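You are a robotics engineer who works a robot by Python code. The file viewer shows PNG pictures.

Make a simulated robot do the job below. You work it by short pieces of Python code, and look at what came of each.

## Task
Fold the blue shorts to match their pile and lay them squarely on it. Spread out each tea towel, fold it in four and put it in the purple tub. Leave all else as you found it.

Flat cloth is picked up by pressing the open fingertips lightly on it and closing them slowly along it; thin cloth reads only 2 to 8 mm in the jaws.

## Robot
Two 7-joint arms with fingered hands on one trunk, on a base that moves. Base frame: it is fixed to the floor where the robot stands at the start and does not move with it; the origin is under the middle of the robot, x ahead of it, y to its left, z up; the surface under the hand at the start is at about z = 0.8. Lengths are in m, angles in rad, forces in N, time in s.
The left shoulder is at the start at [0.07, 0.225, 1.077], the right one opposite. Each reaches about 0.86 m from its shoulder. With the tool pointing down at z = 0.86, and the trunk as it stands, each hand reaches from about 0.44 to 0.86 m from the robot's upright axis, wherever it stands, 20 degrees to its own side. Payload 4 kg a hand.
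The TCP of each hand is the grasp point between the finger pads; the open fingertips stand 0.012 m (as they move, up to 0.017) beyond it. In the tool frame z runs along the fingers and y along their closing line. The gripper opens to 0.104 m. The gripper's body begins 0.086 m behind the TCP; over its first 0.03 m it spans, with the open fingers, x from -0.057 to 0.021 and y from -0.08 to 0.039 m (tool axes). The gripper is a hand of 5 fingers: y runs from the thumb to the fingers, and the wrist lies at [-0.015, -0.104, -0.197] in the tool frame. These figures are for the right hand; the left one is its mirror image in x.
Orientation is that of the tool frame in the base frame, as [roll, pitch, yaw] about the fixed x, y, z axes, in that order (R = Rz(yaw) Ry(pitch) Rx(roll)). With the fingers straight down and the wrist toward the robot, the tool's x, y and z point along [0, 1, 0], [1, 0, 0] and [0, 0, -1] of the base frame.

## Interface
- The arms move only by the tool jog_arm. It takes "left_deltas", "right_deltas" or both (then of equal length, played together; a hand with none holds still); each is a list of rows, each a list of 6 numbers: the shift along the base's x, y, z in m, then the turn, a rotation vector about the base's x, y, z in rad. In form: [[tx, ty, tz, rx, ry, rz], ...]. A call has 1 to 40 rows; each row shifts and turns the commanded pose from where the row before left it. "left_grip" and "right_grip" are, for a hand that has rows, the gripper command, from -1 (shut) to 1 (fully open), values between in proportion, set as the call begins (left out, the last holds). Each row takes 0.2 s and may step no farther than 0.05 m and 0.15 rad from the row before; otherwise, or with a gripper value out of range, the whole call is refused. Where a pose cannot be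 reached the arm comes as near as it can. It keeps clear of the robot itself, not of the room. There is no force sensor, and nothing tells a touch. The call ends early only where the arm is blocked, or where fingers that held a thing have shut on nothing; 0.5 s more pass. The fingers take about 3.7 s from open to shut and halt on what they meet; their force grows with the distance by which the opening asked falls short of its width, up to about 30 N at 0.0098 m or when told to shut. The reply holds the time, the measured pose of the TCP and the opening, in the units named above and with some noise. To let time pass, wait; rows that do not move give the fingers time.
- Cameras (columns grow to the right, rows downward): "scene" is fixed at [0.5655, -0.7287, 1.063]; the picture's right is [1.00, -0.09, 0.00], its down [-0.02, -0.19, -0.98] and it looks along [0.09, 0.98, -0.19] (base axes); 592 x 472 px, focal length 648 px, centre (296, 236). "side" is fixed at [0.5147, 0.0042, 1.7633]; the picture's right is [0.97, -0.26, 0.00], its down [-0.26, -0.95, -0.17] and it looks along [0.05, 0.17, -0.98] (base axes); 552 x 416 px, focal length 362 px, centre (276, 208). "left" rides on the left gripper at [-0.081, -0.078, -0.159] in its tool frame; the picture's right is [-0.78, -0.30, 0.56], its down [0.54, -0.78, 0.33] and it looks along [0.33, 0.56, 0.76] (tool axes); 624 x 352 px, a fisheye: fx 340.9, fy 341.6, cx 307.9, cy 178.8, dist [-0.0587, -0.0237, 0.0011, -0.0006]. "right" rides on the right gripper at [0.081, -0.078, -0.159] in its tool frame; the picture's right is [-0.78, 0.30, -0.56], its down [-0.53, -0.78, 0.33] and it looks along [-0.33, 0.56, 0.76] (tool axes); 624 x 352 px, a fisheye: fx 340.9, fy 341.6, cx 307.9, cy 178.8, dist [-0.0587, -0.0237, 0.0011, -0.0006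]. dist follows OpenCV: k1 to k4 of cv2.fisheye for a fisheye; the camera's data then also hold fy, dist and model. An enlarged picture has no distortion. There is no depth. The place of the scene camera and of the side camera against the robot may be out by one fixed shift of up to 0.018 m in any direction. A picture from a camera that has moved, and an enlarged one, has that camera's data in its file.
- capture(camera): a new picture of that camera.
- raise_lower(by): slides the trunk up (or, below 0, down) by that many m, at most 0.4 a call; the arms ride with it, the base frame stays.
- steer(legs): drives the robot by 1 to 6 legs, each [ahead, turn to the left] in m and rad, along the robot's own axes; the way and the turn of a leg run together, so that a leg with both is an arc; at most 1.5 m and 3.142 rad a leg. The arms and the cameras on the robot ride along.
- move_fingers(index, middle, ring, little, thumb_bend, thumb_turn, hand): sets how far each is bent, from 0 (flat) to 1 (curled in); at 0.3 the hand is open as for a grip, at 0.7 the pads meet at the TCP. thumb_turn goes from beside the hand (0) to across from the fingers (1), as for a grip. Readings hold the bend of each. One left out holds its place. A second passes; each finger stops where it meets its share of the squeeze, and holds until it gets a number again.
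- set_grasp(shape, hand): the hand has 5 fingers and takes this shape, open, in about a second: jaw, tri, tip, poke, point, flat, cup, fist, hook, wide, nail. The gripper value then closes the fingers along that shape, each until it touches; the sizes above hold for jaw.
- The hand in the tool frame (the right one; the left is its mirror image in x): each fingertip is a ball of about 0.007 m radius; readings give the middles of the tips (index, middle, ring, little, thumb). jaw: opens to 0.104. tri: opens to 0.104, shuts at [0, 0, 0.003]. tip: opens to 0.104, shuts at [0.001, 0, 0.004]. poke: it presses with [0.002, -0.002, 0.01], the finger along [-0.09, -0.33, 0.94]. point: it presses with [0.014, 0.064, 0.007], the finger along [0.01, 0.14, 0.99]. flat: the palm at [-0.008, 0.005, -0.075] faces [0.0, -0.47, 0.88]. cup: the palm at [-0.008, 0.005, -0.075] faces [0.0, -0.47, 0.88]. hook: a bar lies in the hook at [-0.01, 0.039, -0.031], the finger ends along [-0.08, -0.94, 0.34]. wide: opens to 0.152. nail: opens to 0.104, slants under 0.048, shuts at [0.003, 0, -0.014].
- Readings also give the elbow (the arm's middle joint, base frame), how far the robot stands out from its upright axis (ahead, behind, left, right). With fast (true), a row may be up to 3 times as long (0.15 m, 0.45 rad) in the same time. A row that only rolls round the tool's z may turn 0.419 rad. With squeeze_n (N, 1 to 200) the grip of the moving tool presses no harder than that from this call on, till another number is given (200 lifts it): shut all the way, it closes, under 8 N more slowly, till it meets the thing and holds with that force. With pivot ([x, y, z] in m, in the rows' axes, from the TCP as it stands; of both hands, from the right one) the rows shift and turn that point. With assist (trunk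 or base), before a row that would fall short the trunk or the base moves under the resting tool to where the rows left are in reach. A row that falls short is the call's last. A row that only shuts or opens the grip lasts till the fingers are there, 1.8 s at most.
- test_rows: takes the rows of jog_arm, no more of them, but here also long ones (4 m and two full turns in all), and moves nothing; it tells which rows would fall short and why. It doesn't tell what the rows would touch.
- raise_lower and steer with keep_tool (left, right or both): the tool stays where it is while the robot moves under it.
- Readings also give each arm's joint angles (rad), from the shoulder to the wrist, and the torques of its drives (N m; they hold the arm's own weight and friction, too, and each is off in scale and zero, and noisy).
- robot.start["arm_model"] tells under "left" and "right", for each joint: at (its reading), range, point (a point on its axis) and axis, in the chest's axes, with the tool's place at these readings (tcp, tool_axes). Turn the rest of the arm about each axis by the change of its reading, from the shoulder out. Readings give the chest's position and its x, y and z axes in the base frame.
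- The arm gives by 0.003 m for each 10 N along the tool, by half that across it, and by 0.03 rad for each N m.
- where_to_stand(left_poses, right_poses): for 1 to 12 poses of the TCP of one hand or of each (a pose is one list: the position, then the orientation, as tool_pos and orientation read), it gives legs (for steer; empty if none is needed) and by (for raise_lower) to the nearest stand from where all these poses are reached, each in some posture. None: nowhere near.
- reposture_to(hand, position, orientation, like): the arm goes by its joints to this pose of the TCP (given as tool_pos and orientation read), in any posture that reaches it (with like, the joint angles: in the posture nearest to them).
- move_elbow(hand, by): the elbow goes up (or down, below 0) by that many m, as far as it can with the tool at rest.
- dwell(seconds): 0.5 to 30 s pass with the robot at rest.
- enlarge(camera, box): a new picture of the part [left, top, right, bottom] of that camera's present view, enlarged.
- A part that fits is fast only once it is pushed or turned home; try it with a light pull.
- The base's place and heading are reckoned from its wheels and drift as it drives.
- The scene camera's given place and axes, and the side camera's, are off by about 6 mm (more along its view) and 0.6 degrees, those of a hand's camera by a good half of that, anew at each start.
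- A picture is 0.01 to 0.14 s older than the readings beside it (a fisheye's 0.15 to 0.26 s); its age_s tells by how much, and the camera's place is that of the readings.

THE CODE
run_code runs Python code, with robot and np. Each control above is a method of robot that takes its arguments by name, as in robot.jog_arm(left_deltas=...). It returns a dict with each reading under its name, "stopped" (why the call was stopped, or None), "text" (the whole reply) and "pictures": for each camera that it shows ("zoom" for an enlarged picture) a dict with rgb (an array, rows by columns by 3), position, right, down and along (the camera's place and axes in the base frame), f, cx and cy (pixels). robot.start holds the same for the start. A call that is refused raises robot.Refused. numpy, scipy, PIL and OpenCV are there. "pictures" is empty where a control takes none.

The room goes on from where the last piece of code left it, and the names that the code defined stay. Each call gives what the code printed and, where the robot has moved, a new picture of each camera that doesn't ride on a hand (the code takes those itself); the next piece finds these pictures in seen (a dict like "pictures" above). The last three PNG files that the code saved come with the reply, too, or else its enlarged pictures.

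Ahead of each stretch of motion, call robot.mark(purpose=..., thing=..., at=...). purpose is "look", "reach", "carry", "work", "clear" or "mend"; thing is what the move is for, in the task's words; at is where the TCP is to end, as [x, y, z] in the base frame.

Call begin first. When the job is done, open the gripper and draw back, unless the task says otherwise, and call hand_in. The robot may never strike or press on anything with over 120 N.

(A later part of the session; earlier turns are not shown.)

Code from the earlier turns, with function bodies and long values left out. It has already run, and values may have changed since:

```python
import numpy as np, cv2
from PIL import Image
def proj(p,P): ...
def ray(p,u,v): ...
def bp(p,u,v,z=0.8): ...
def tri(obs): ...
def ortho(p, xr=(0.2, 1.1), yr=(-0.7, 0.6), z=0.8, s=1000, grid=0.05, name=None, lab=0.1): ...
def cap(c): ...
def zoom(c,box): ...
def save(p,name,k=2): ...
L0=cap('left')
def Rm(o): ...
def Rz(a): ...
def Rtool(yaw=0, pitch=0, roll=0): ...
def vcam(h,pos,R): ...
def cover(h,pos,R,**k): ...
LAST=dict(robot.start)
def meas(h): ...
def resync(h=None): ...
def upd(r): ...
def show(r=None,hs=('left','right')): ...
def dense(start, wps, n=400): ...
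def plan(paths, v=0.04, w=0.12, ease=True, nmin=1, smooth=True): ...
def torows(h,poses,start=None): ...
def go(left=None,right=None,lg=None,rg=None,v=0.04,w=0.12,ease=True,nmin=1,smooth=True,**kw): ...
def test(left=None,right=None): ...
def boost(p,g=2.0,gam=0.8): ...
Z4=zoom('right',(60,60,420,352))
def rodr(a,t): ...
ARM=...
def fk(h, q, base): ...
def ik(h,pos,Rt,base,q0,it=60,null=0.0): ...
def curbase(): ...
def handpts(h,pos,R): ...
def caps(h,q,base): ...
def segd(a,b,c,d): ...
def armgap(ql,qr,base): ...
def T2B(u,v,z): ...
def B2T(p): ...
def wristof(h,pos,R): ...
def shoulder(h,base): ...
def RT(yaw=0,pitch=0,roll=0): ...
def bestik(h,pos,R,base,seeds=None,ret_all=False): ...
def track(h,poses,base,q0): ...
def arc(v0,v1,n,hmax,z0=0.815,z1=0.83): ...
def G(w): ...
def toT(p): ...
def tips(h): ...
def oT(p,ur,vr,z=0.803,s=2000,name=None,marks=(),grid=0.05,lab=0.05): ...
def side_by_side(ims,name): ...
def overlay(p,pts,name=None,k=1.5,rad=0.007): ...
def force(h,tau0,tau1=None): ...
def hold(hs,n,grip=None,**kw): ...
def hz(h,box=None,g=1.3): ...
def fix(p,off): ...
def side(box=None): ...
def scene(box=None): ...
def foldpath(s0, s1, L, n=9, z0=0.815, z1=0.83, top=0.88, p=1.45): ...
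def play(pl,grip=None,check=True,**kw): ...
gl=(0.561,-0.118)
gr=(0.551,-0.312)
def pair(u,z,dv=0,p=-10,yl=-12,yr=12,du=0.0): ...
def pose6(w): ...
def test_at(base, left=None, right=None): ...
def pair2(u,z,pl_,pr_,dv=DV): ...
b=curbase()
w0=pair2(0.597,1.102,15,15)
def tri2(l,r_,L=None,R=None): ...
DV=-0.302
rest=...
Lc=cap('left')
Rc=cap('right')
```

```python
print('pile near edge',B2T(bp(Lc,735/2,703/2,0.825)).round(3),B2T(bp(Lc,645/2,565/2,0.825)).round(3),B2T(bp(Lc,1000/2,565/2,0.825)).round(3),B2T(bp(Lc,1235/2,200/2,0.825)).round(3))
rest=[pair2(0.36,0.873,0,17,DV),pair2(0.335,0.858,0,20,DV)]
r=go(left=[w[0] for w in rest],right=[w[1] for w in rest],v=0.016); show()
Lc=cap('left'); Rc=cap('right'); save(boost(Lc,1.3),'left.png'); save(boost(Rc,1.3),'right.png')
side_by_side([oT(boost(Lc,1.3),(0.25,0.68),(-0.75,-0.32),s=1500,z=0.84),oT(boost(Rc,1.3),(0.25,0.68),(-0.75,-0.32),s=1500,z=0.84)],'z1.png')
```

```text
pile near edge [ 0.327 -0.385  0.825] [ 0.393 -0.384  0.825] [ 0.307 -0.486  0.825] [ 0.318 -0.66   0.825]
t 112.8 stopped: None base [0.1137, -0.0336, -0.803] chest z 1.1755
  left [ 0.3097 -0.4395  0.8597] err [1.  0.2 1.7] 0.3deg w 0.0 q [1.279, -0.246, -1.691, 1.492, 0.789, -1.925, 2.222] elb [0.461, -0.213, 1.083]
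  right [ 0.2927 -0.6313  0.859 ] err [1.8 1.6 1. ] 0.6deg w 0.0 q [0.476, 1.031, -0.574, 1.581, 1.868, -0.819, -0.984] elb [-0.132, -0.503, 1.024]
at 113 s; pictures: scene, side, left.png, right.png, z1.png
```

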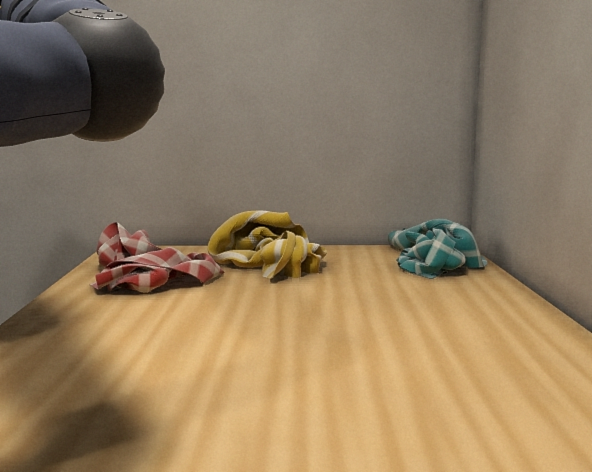

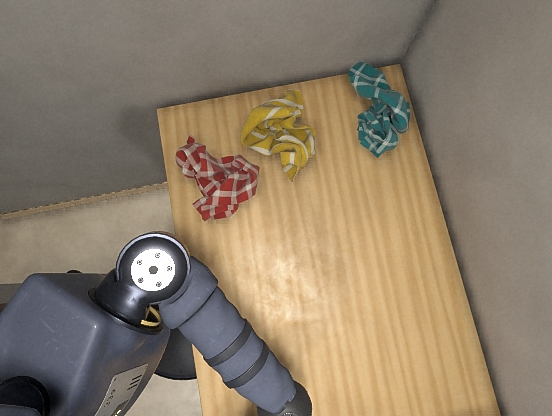

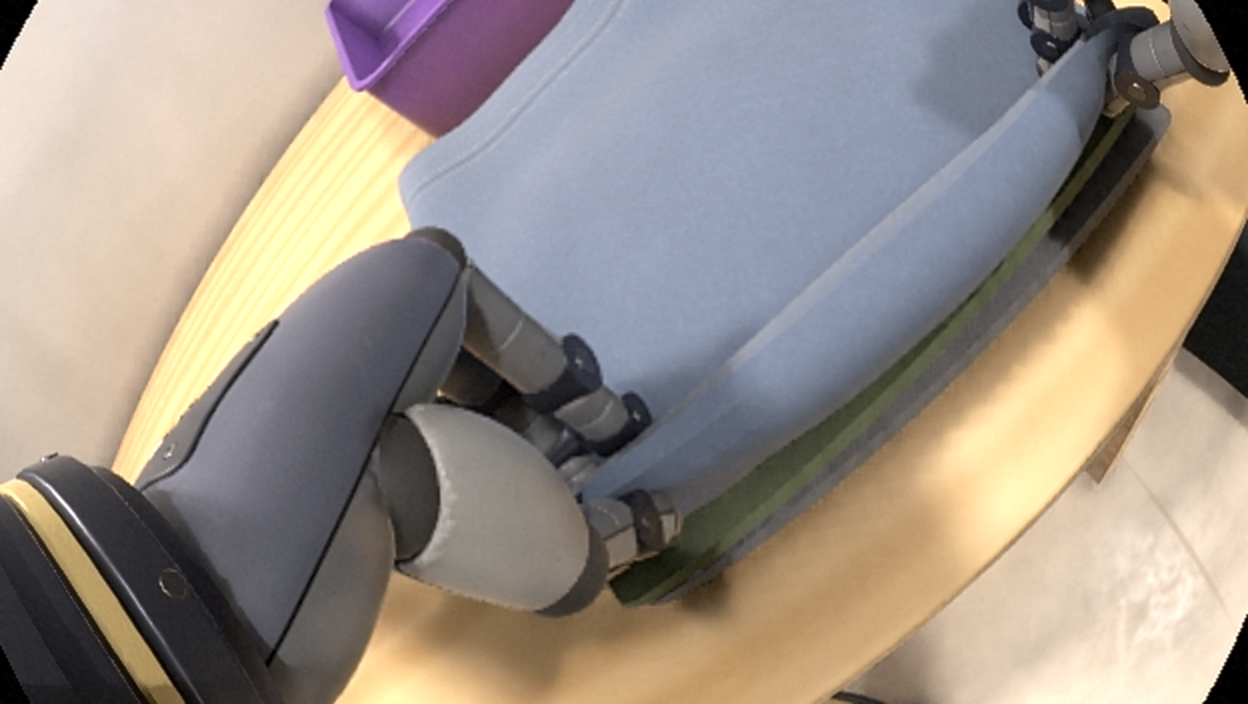

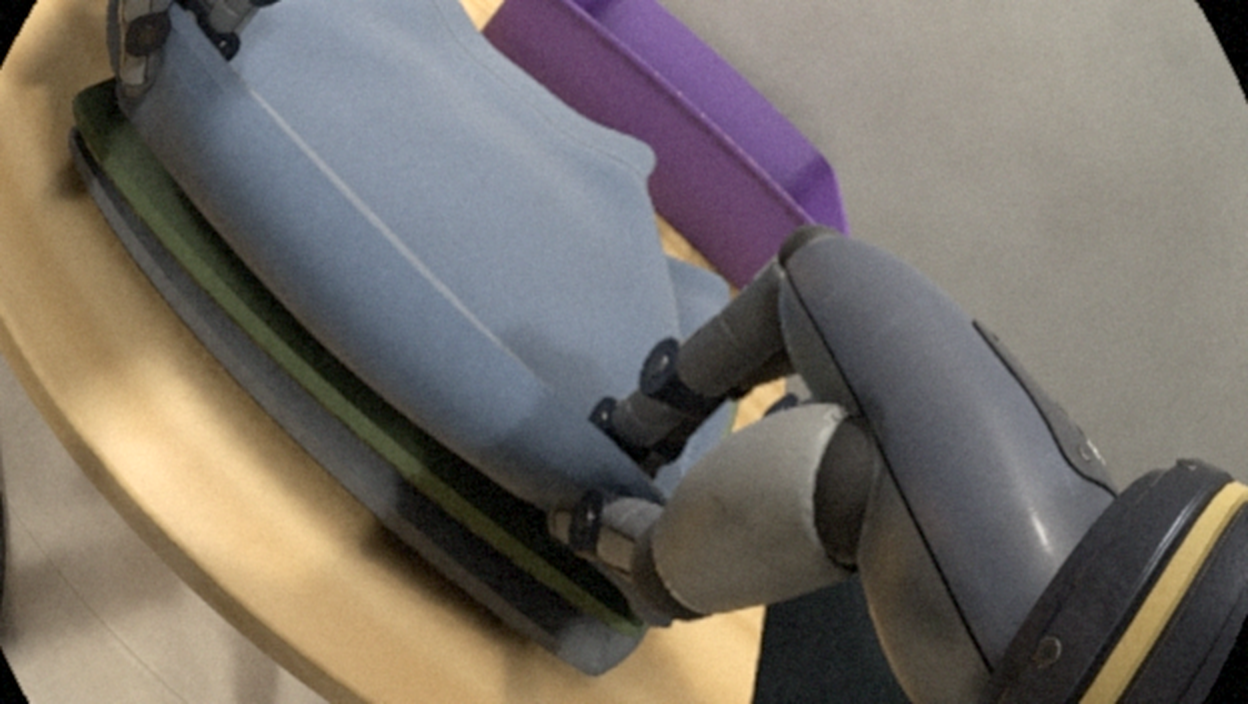

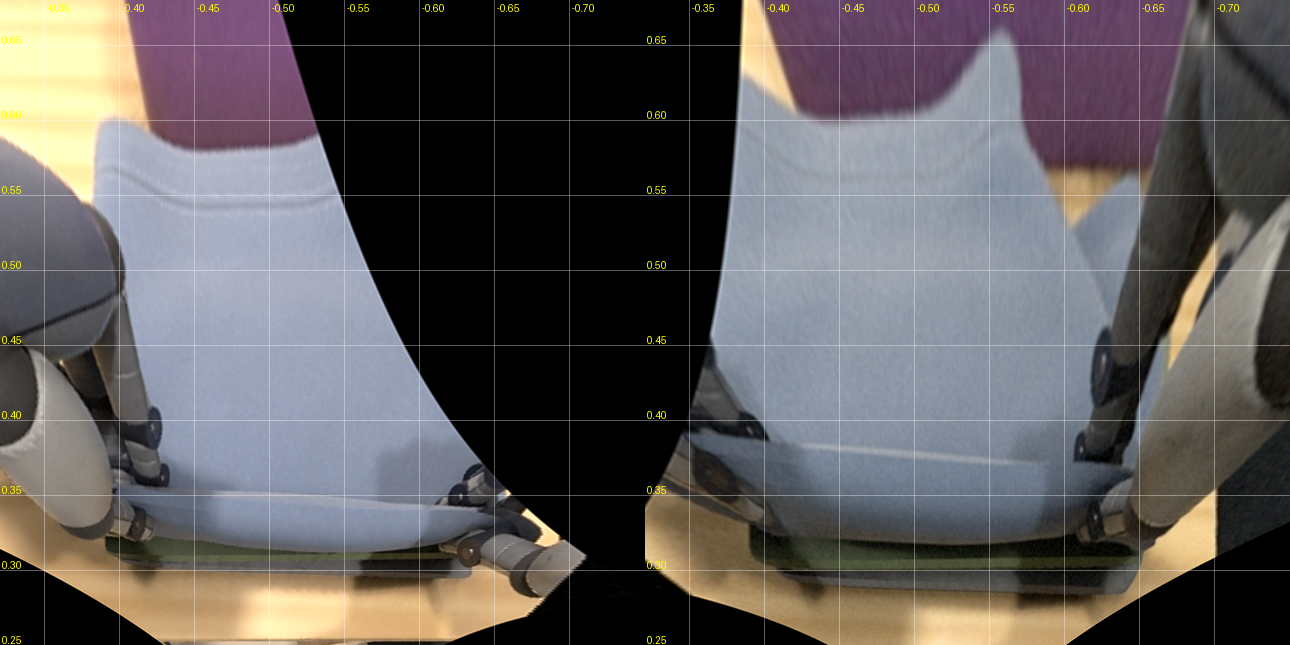

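```python
robot.mark(purpose='clear',thing='blue shorts',at=T2B(0.40,-0.60,1.0).round(3).tolist())
r=hold(('left','right'),1,{'left':G(0.045),'right':G(0.045)})
wl=[(T2B(0.335,-0.42,0.895),RT(-14,-2)),(T2B(0.42,-0.33,1.02),RT(-35,-8))]
wr=[(T2B(0.325,-0.614,0.895),RT(12,15)),(T2B(0.40,-0.60,1.02),RT(0,-8))]
r=go(left=wl,right=wr,v=0.035); show()
Lc=cap('left'); Rc=cap('right'); save(boost(Lc,1.3),'left.png'); save(boost(Rc,1.3),'right.png')
side_by_side([oT(boost(Lc,1.3),(0.25,0.68),(-0.75,-0.32),s=1500,z=0.84),oT(boost(Rc,1.3),(0.25,0.68),(-0.75,-0.32),s=1500,z=0.84)],'z1.png')
```

```text
t 116.2 stopped: None base [0.1136, -0.0336, -0.803] chest z 1.1749
  left [ 0.3982 -0.3544  1.0206] err [-0.9  0.6  0.6] 0.2deg w 0.046 q [1.723, 0.276, -1.531, 2.03, 1.248, -1.728, 1.843] elb [0.596, -0.107, 1.225]
  right [ 0.3631 -0.6219  1.0206] err [0.5 1.4 0.6] 0.3deg w 0.0448 q [1.232, 0.761, -0.869, 1.536, 1.34, -1.503, -0.108] elb [0.011, -0.563, 1.104]
at 116 s; pictures: scene, side, left.png, right.png, z1.png
```

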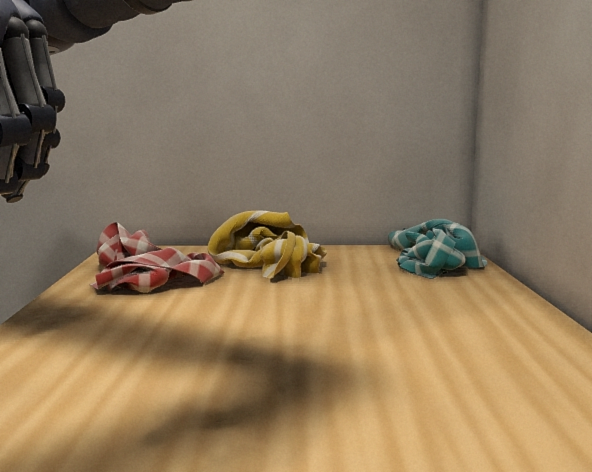

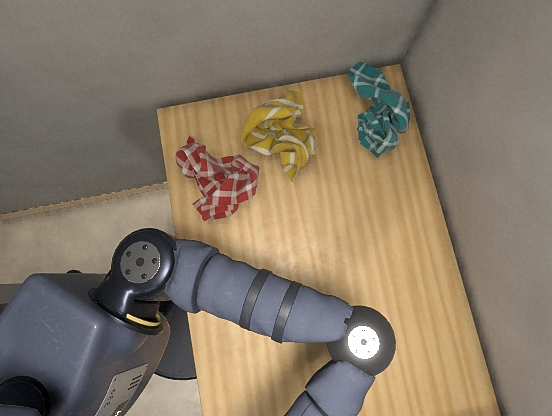

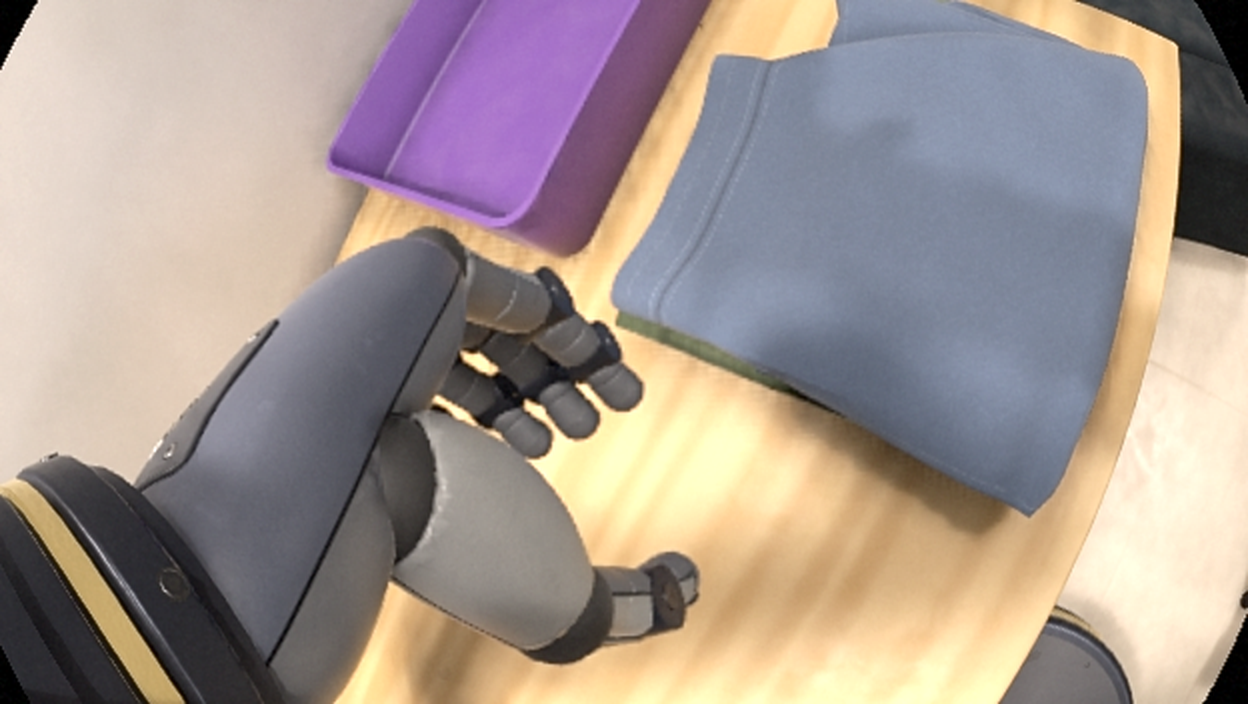

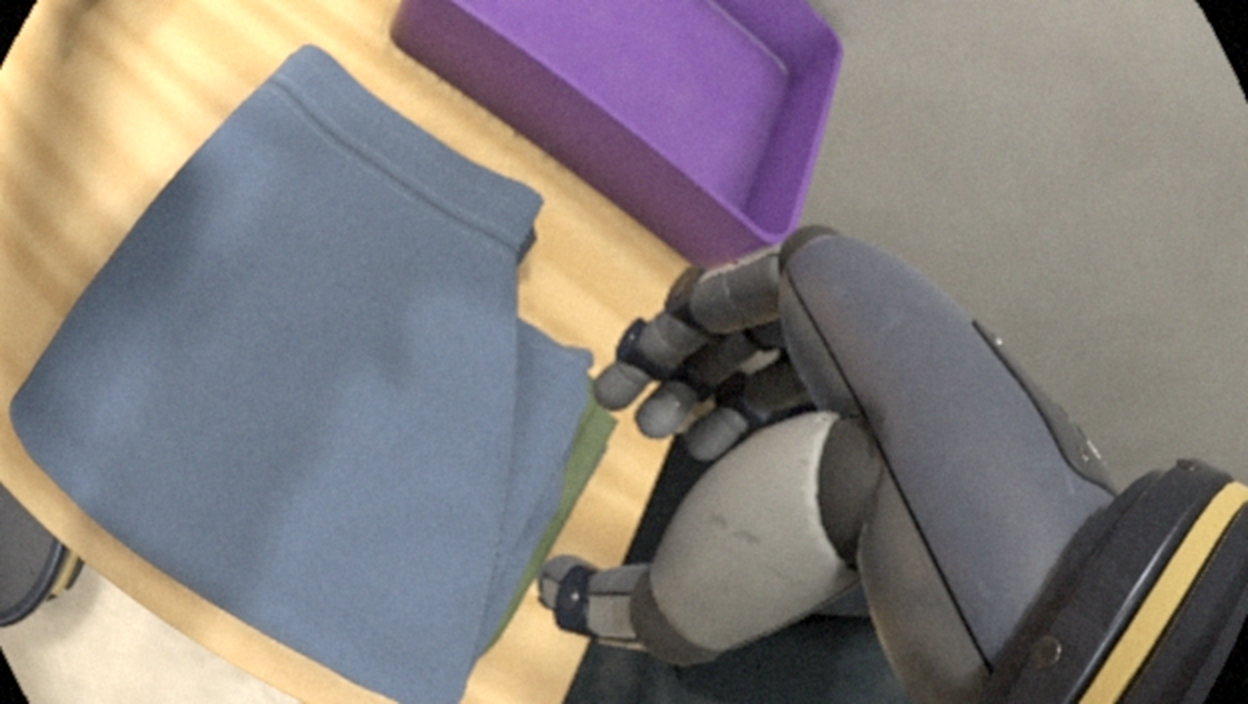

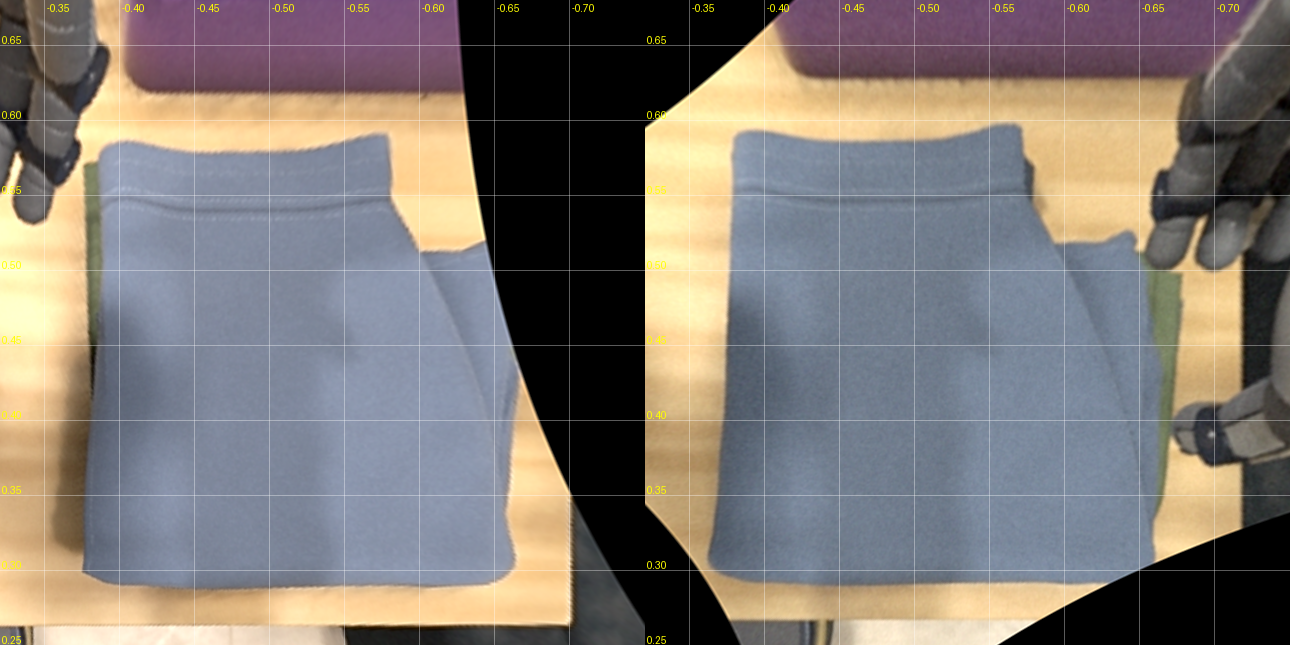

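```python
ZRs=side((170,130,270,228)); save(ZRs,'z1.png',2.2)
ZRc=scene((85,210,235,305)); save(boost(ZRc,1.3),'z2.png',2.2)
Image.fromarray(L0['rgb'][160:352,290:550]).resize((1170,864),Image.BICUBIC).save('z3.png')
```

```text
at 116 s; pictures: z1.png, z2.png, z3.png
```

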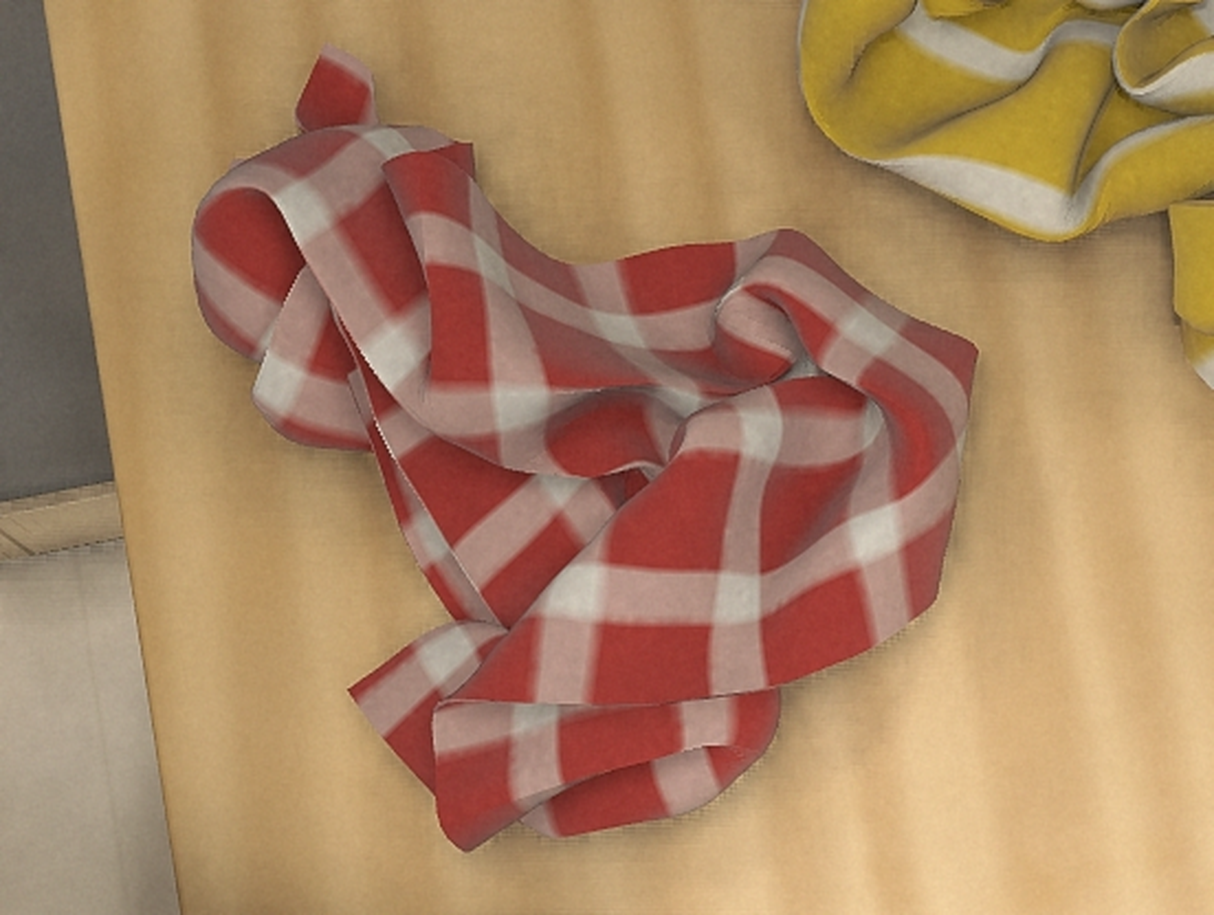

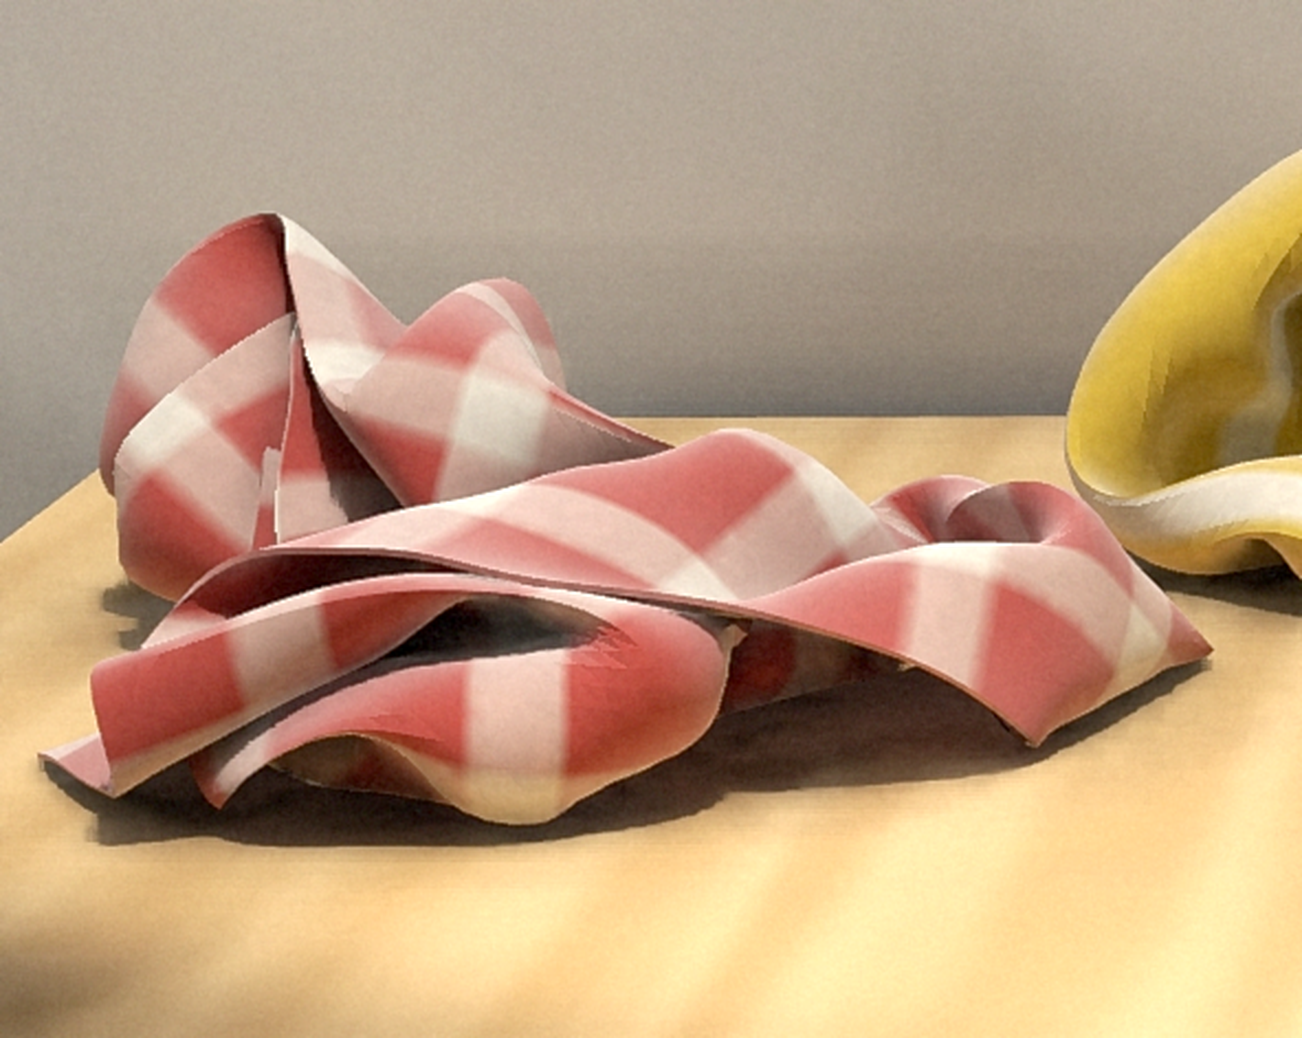

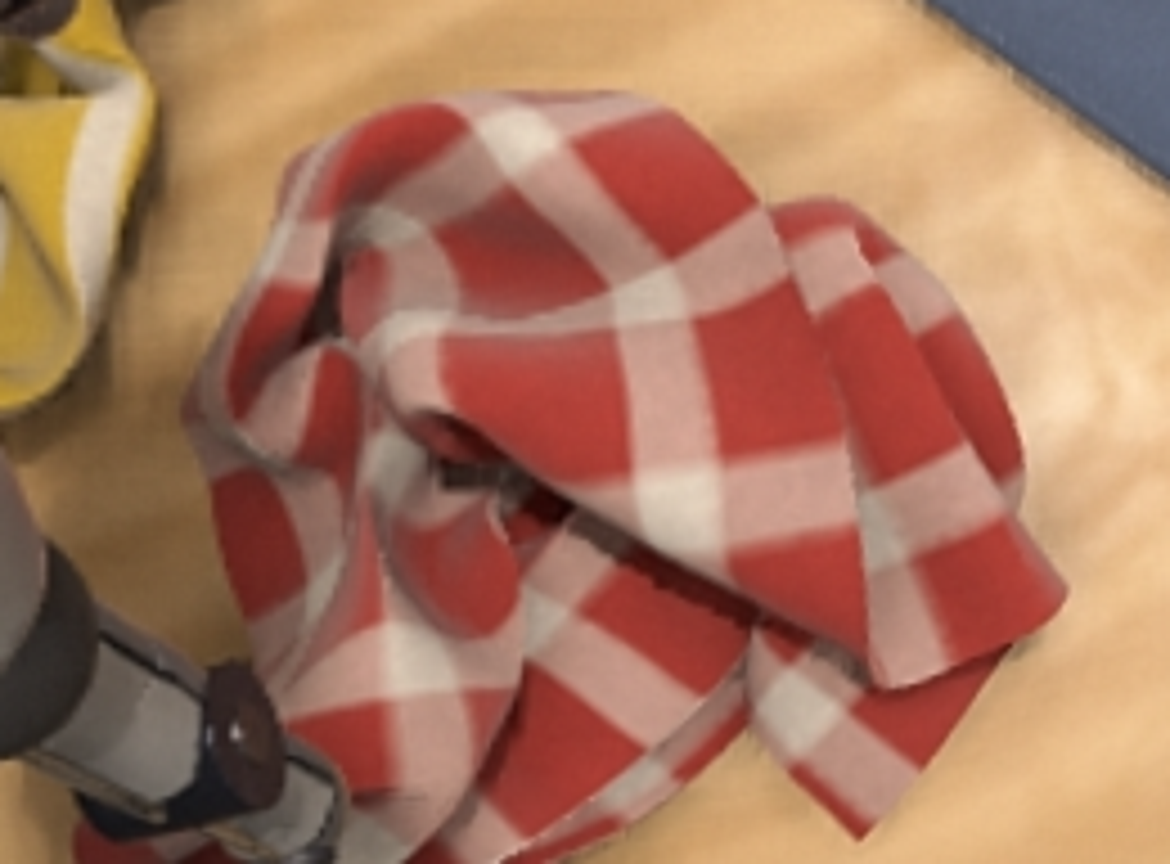

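```python
ZYs=side((228,85,332,185)); save(ZYs,'z1.png',2.2)
ZYc=scene((200,200,335,290)); save(boost(ZYc,1.3),'z2.png',2.2)
Image.fromarray(L0['rgb'][75:265,205:390]).resize((925,950),Image.BICUBIC).save('z3.png')
```

```text
at 116 s; pictures: z1.png, z2.png, z3.png
```

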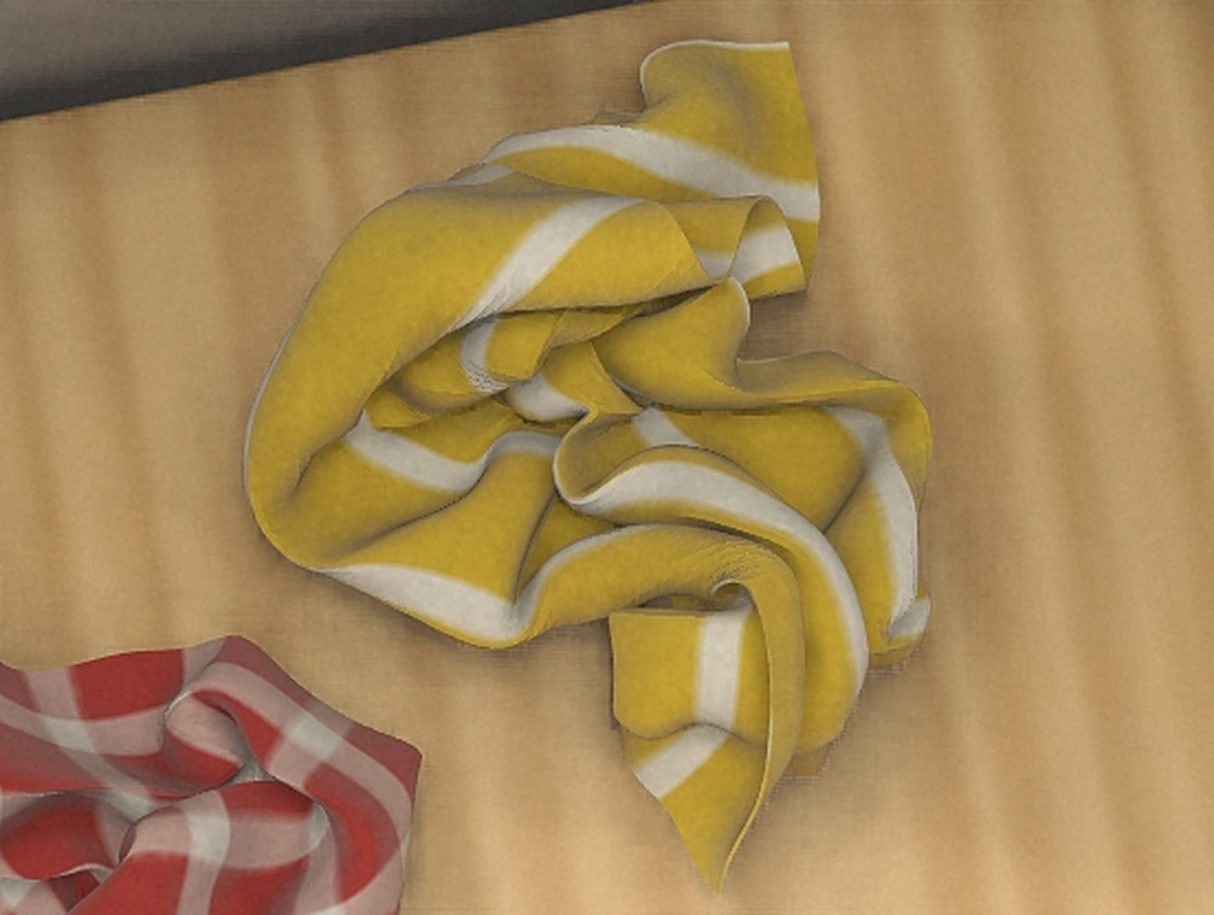

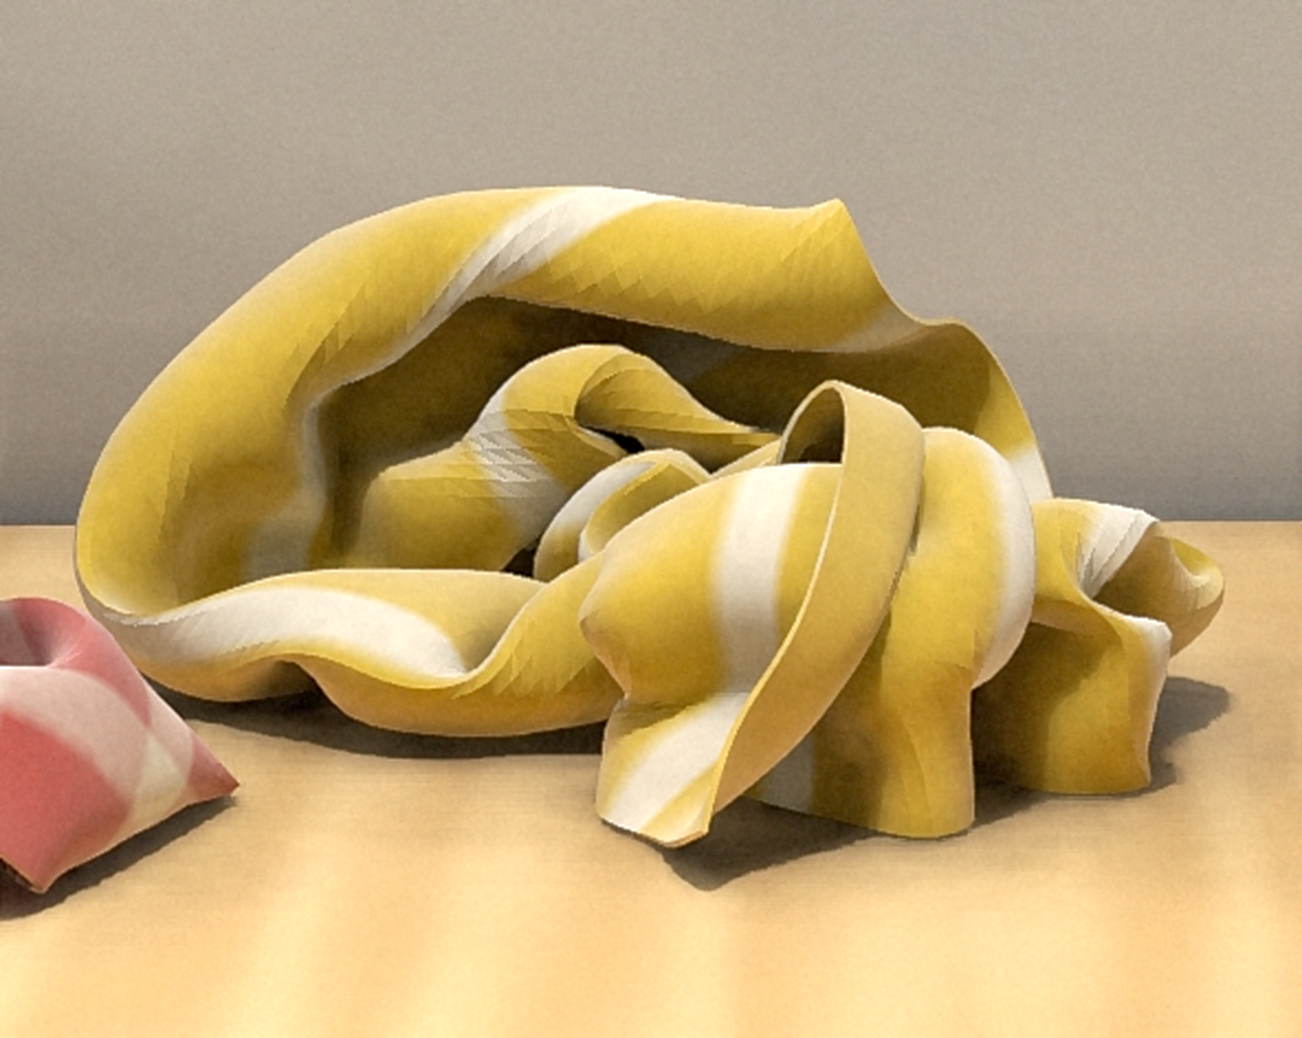

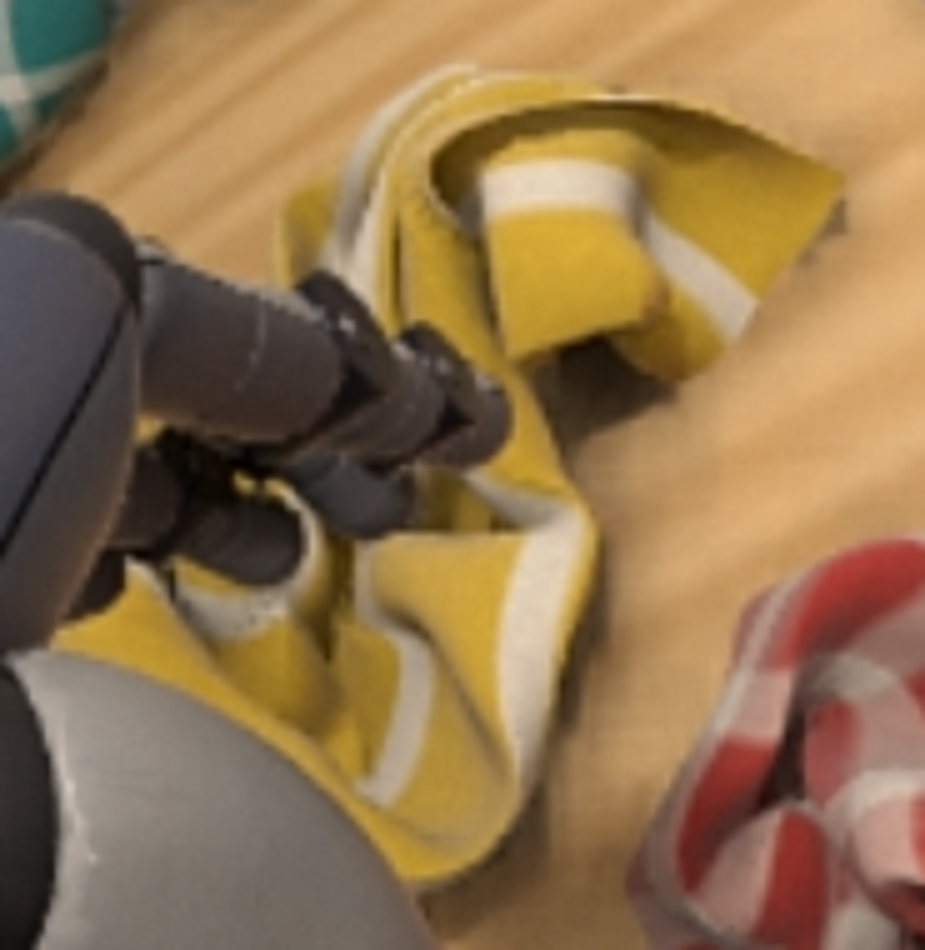

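```python
def tri3(*obs):
    X,res=tri([(p,u/k,v/k) for p,u,v,k in obs]); return B2T(X).round(3),res
Y1,res=tri3((ZYs,720,890,2.2),(ZYc,700,838,2.2)); print('Y1',Y1,res,'Y3',tri3((ZYs,612,612,2.2),(ZYc,600,560,2.2)))
robot.mark(purpose='reach',thing='yellow tea towel',at=T2B(Y1[0],Y1[1]+0.012,0.813).round(3).tolist())
r=upd(robot.steer(legs=[[0,0.66]])); resync(); print(curbase(),[B2T(meas(h)[0]).round(3) for h in ('left','right')]); show()
def simq(h,poses):
    qs,es=track(h,poses,curbase(),LAST[h+'_joint angles']); el=np.array([B2T(fk(h,q,curbase())[2][3]) for q in qs]); return el,es
RL=RT(-80,-2)
pl=plan({'left':[(T2B(0.58,0.16,0.99),RT(-45,-4)),(T2B(Y1[0],Y1[1]+0.008,0.885),RL)],'right':[(T2B(0.66,-0.27,1.02),RT(35,-4)),(T2B(0.60,-0.24,1.02),RT(30,0))]},v=0.04)
print(simq('left',pl['left'])[0].round(2)[::2])
```

```text
Y1 [0.593 0.273 0.81 ] [0.0007 0.0007] Y3 (array([0.576, 0.354, 0.837]), array([0.0001, 0.0001]))
(0.1126, -0.0341, np.float64(-8.963094991617135), 1.1748) [array([ 0.541, -0.085,  1.02 ]), array([ 0.687, -0.312,  1.02 ])]
t 118.4 stopped: None base [0.1155, -0.0343, -0.163] chest z 1.1748
  left [ 0.5343 -0.1183  1.0197] err [0. 0. 0.] 0.0deg w 0.046 q [1.721, 0.276, -1.532, 2.028, 1.246, -1.73, 1.845] elb [0.543, 0.198, 1.224]
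  right [ 0.6667 -0.3538  1.0199] err [0. 0. 0.] 0.0deg w 0.0448 q [1.23, 0.761, -0.869, 1.536, 1.339, -1.503, -0.11] elb [0.35, -0.518, 1.104]
[[0.53 0.26 1.22]
 [0.49 0.35 1.21]
 [0.43 0.43 1.19]
 [0.37 0.48 1.18]
 [0.33 0.5  1.17]
 [0.31 0.5  1.17]
 [0.31 0.5  1.16]]
at 118 s; pictures: scene, side
```

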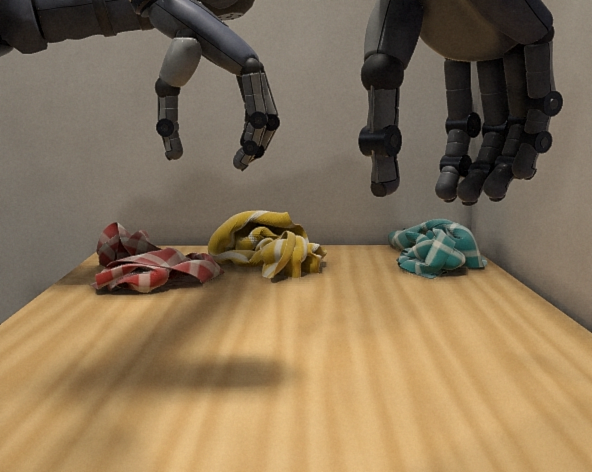

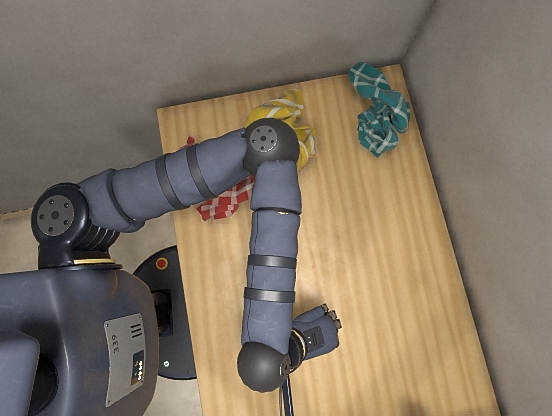

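```python
def swivel(h,pos,R,base=None,q0=None,steps=40,d=0.08):
    # all elbow places along the self-motion from q0
    base=base or curbase(); q,e,_=ik(h,pos,R,base,q0 if q0 is not None else LAST[h+'_joint angles'],it=200); out=[]
    lo,hi=ARM[h]['rng'].T
    for sg in (1,-1):
        qq=q.copy(); prev=None
        for k in range(steps):
            p,Rr,pts,axs=fk(h,qq,base); J=np.vstack([np.cross(axs,p-pts).T,axs.T]); nv=np.linalg.svd(J)[2][-1]
            nv=nv*(sg*np.sign(nv[2]) if prev is None else np.sign(nv@prev)); prev=nv
            qn=qq+d*nv
            if (qn<lo).any() or (qn>hi).any(): break
            qq,e,pts=ik(h,pos,Rr if False else R,base,qn); out.append((sg*(k+1),B2T(pts[3]),qq))
    return sorted(out,key=lambda x:x[0])
for yaw,p in ((-80,-2),(-80,-20),(-60,-20),(-45,-20)):
    R=RT(yaw,p); pl=plan({'left':[(T2B(0.58,0.16,0.99),RT(-45,-8)),(T2B(Y1[0],Y1[1]+0.01,0.87),R),(T2B(Y1[0],Y1[1]+0.01,0.82),R)]},v=0.04)
    el,es=simq('left',pl['left']); sw=swivel('left',T2B(Y1[0],Y1[1]+0.01,0.82),R)
    print(yaw,p,'track',el[-1].round(2),el[:,1].max().round(3),'range',[tuple(x[1].round(2).tolist()) for x in sw[::12]])
```

```text
-80 -2 track [0.33 0.5  1.14] 0.505 range [(0.36, 0.48, 1.2), (0.33, 0.49, 1.15), (0.31, 0.49, 1.11), (0.29, 0.47, 1.03), (0.3, 0.38, 0.92)]
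-80 -20 track [0.36 0.48 1.14] 0.494 range [(0.39, 0.46, 1.22), (0.36, 0.48, 1.15), (0.34, 0.48, 1.09), (0.32, 0.44, 0.99), (0.33, 0.33, 0.9)]
-60 -20 track [0.35 0.49 1.14] 0.496 range [(0.38, 0.46, 1.22), (0.35, 0.49, 1.15), (0.33, 0.48, 1.09), (0.31, 0.45, 1.0), (0.31, 0.34, 0.9)]
-45 -20 track [0.35 0.49 1.14] 0.497 range [(0.38, 0.47, 1.22), (0.35, 0.49, 1.15), (0.33, 0.49, 1.1), (0.31, 0.46, 1.01), (0.31, 0.35, 0.9)]
at 118 s; pictures: none, as the robot has not moved
```

```python
print(tri([(Lc,1245/2,600/2),(Z4,720/1.5,825/1.5)]))
Image.fromarray(Lc['rgb'][200:352,500:624]).resize((620,760),Image.BICUBIC).save('z1.png')
side_by_side([ortho(boost(Lc,1.3),xr=(-0.6,0.5),yr=(-1.2,0.0),z=0,s=450),ortho(boost(Z4,1.3),xr=(-0.6,0.5),yr=(-1.2,0.0),z=0,s=450),ortho(boost(Rc,1.3),xr=(-0.6,0.5),yr=(-1.2,0.0),z=0,s=450)],'z2.png')
```

```text
(array([ 0.27320969, -0.3943566 ,  1.06475231]), array([0.0359, 0.0359]))
at 118 s; pictures: z1.png, z2.png
```

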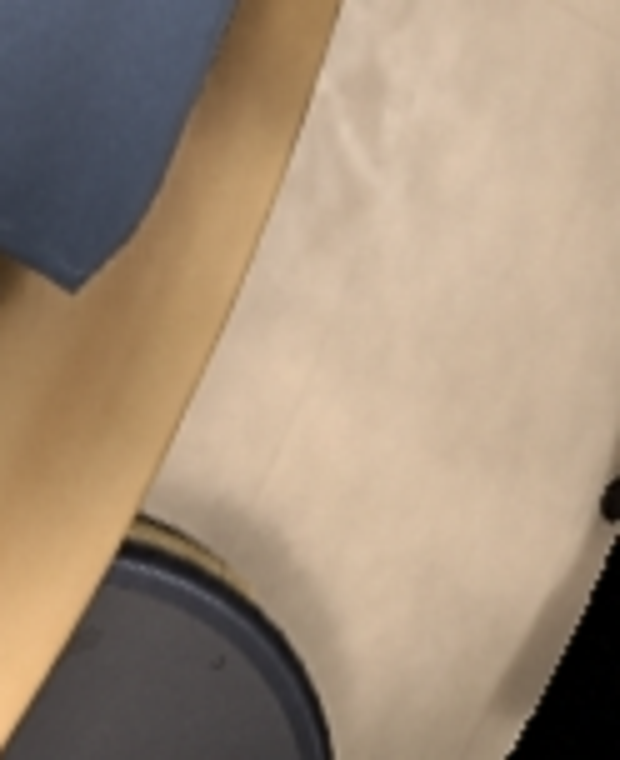

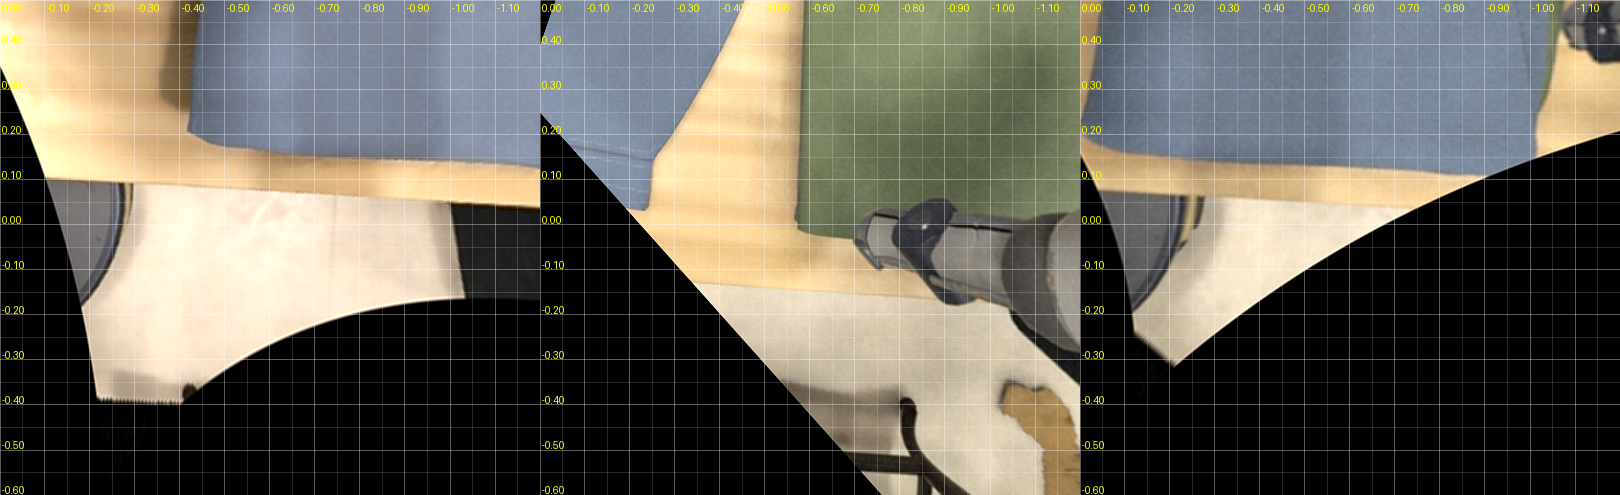

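```python
r=upd(robot.steer(legs=[[-0.04,-1.15],[0.19,0.0],[-0.05,1.28]])); resync(); b=curbase(); print(b,B2T([b[0],b[1],0]).round(3),[B2T(meas(h)[0]).round(3) for h in ('left','right')]); show()
Lc=cap('left'); Rc=cap('right'); save(Lc,'left.png'); save(Rc,'right.png')
```

```text
(0.0965, -0.1614, np.float64(-3.6349475002533516), 1.1749) [ 0.106 -0.155  0.   ] [array([ 0.536, -0.173,  1.019]), array([ 0.703, -0.386,  1.02 ])]
t 126.0 stopped: None base [0.0964, -0.1605, -0.065] chest z 1.1749
  left [ 0.5242 -0.2057  1.0194] err [0. 0. 0.] 0.0deg w 0.046 q [1.719, 0.278, -1.532, 2.03, 1.244, -1.73, 1.843] elb [0.504, 0.11, 1.223]
  right [ 0.6779 -0.4286  1.0203] err [0. 0. 0.] 0.0deg w 0.0448 q [1.23, 0.761, -0.867, 1.534, 1.339, -1.504, -0.11] elb [0.3769, -0.621, 1.104]
at 126 s; pictures: scene, side, left.png, right.png
```

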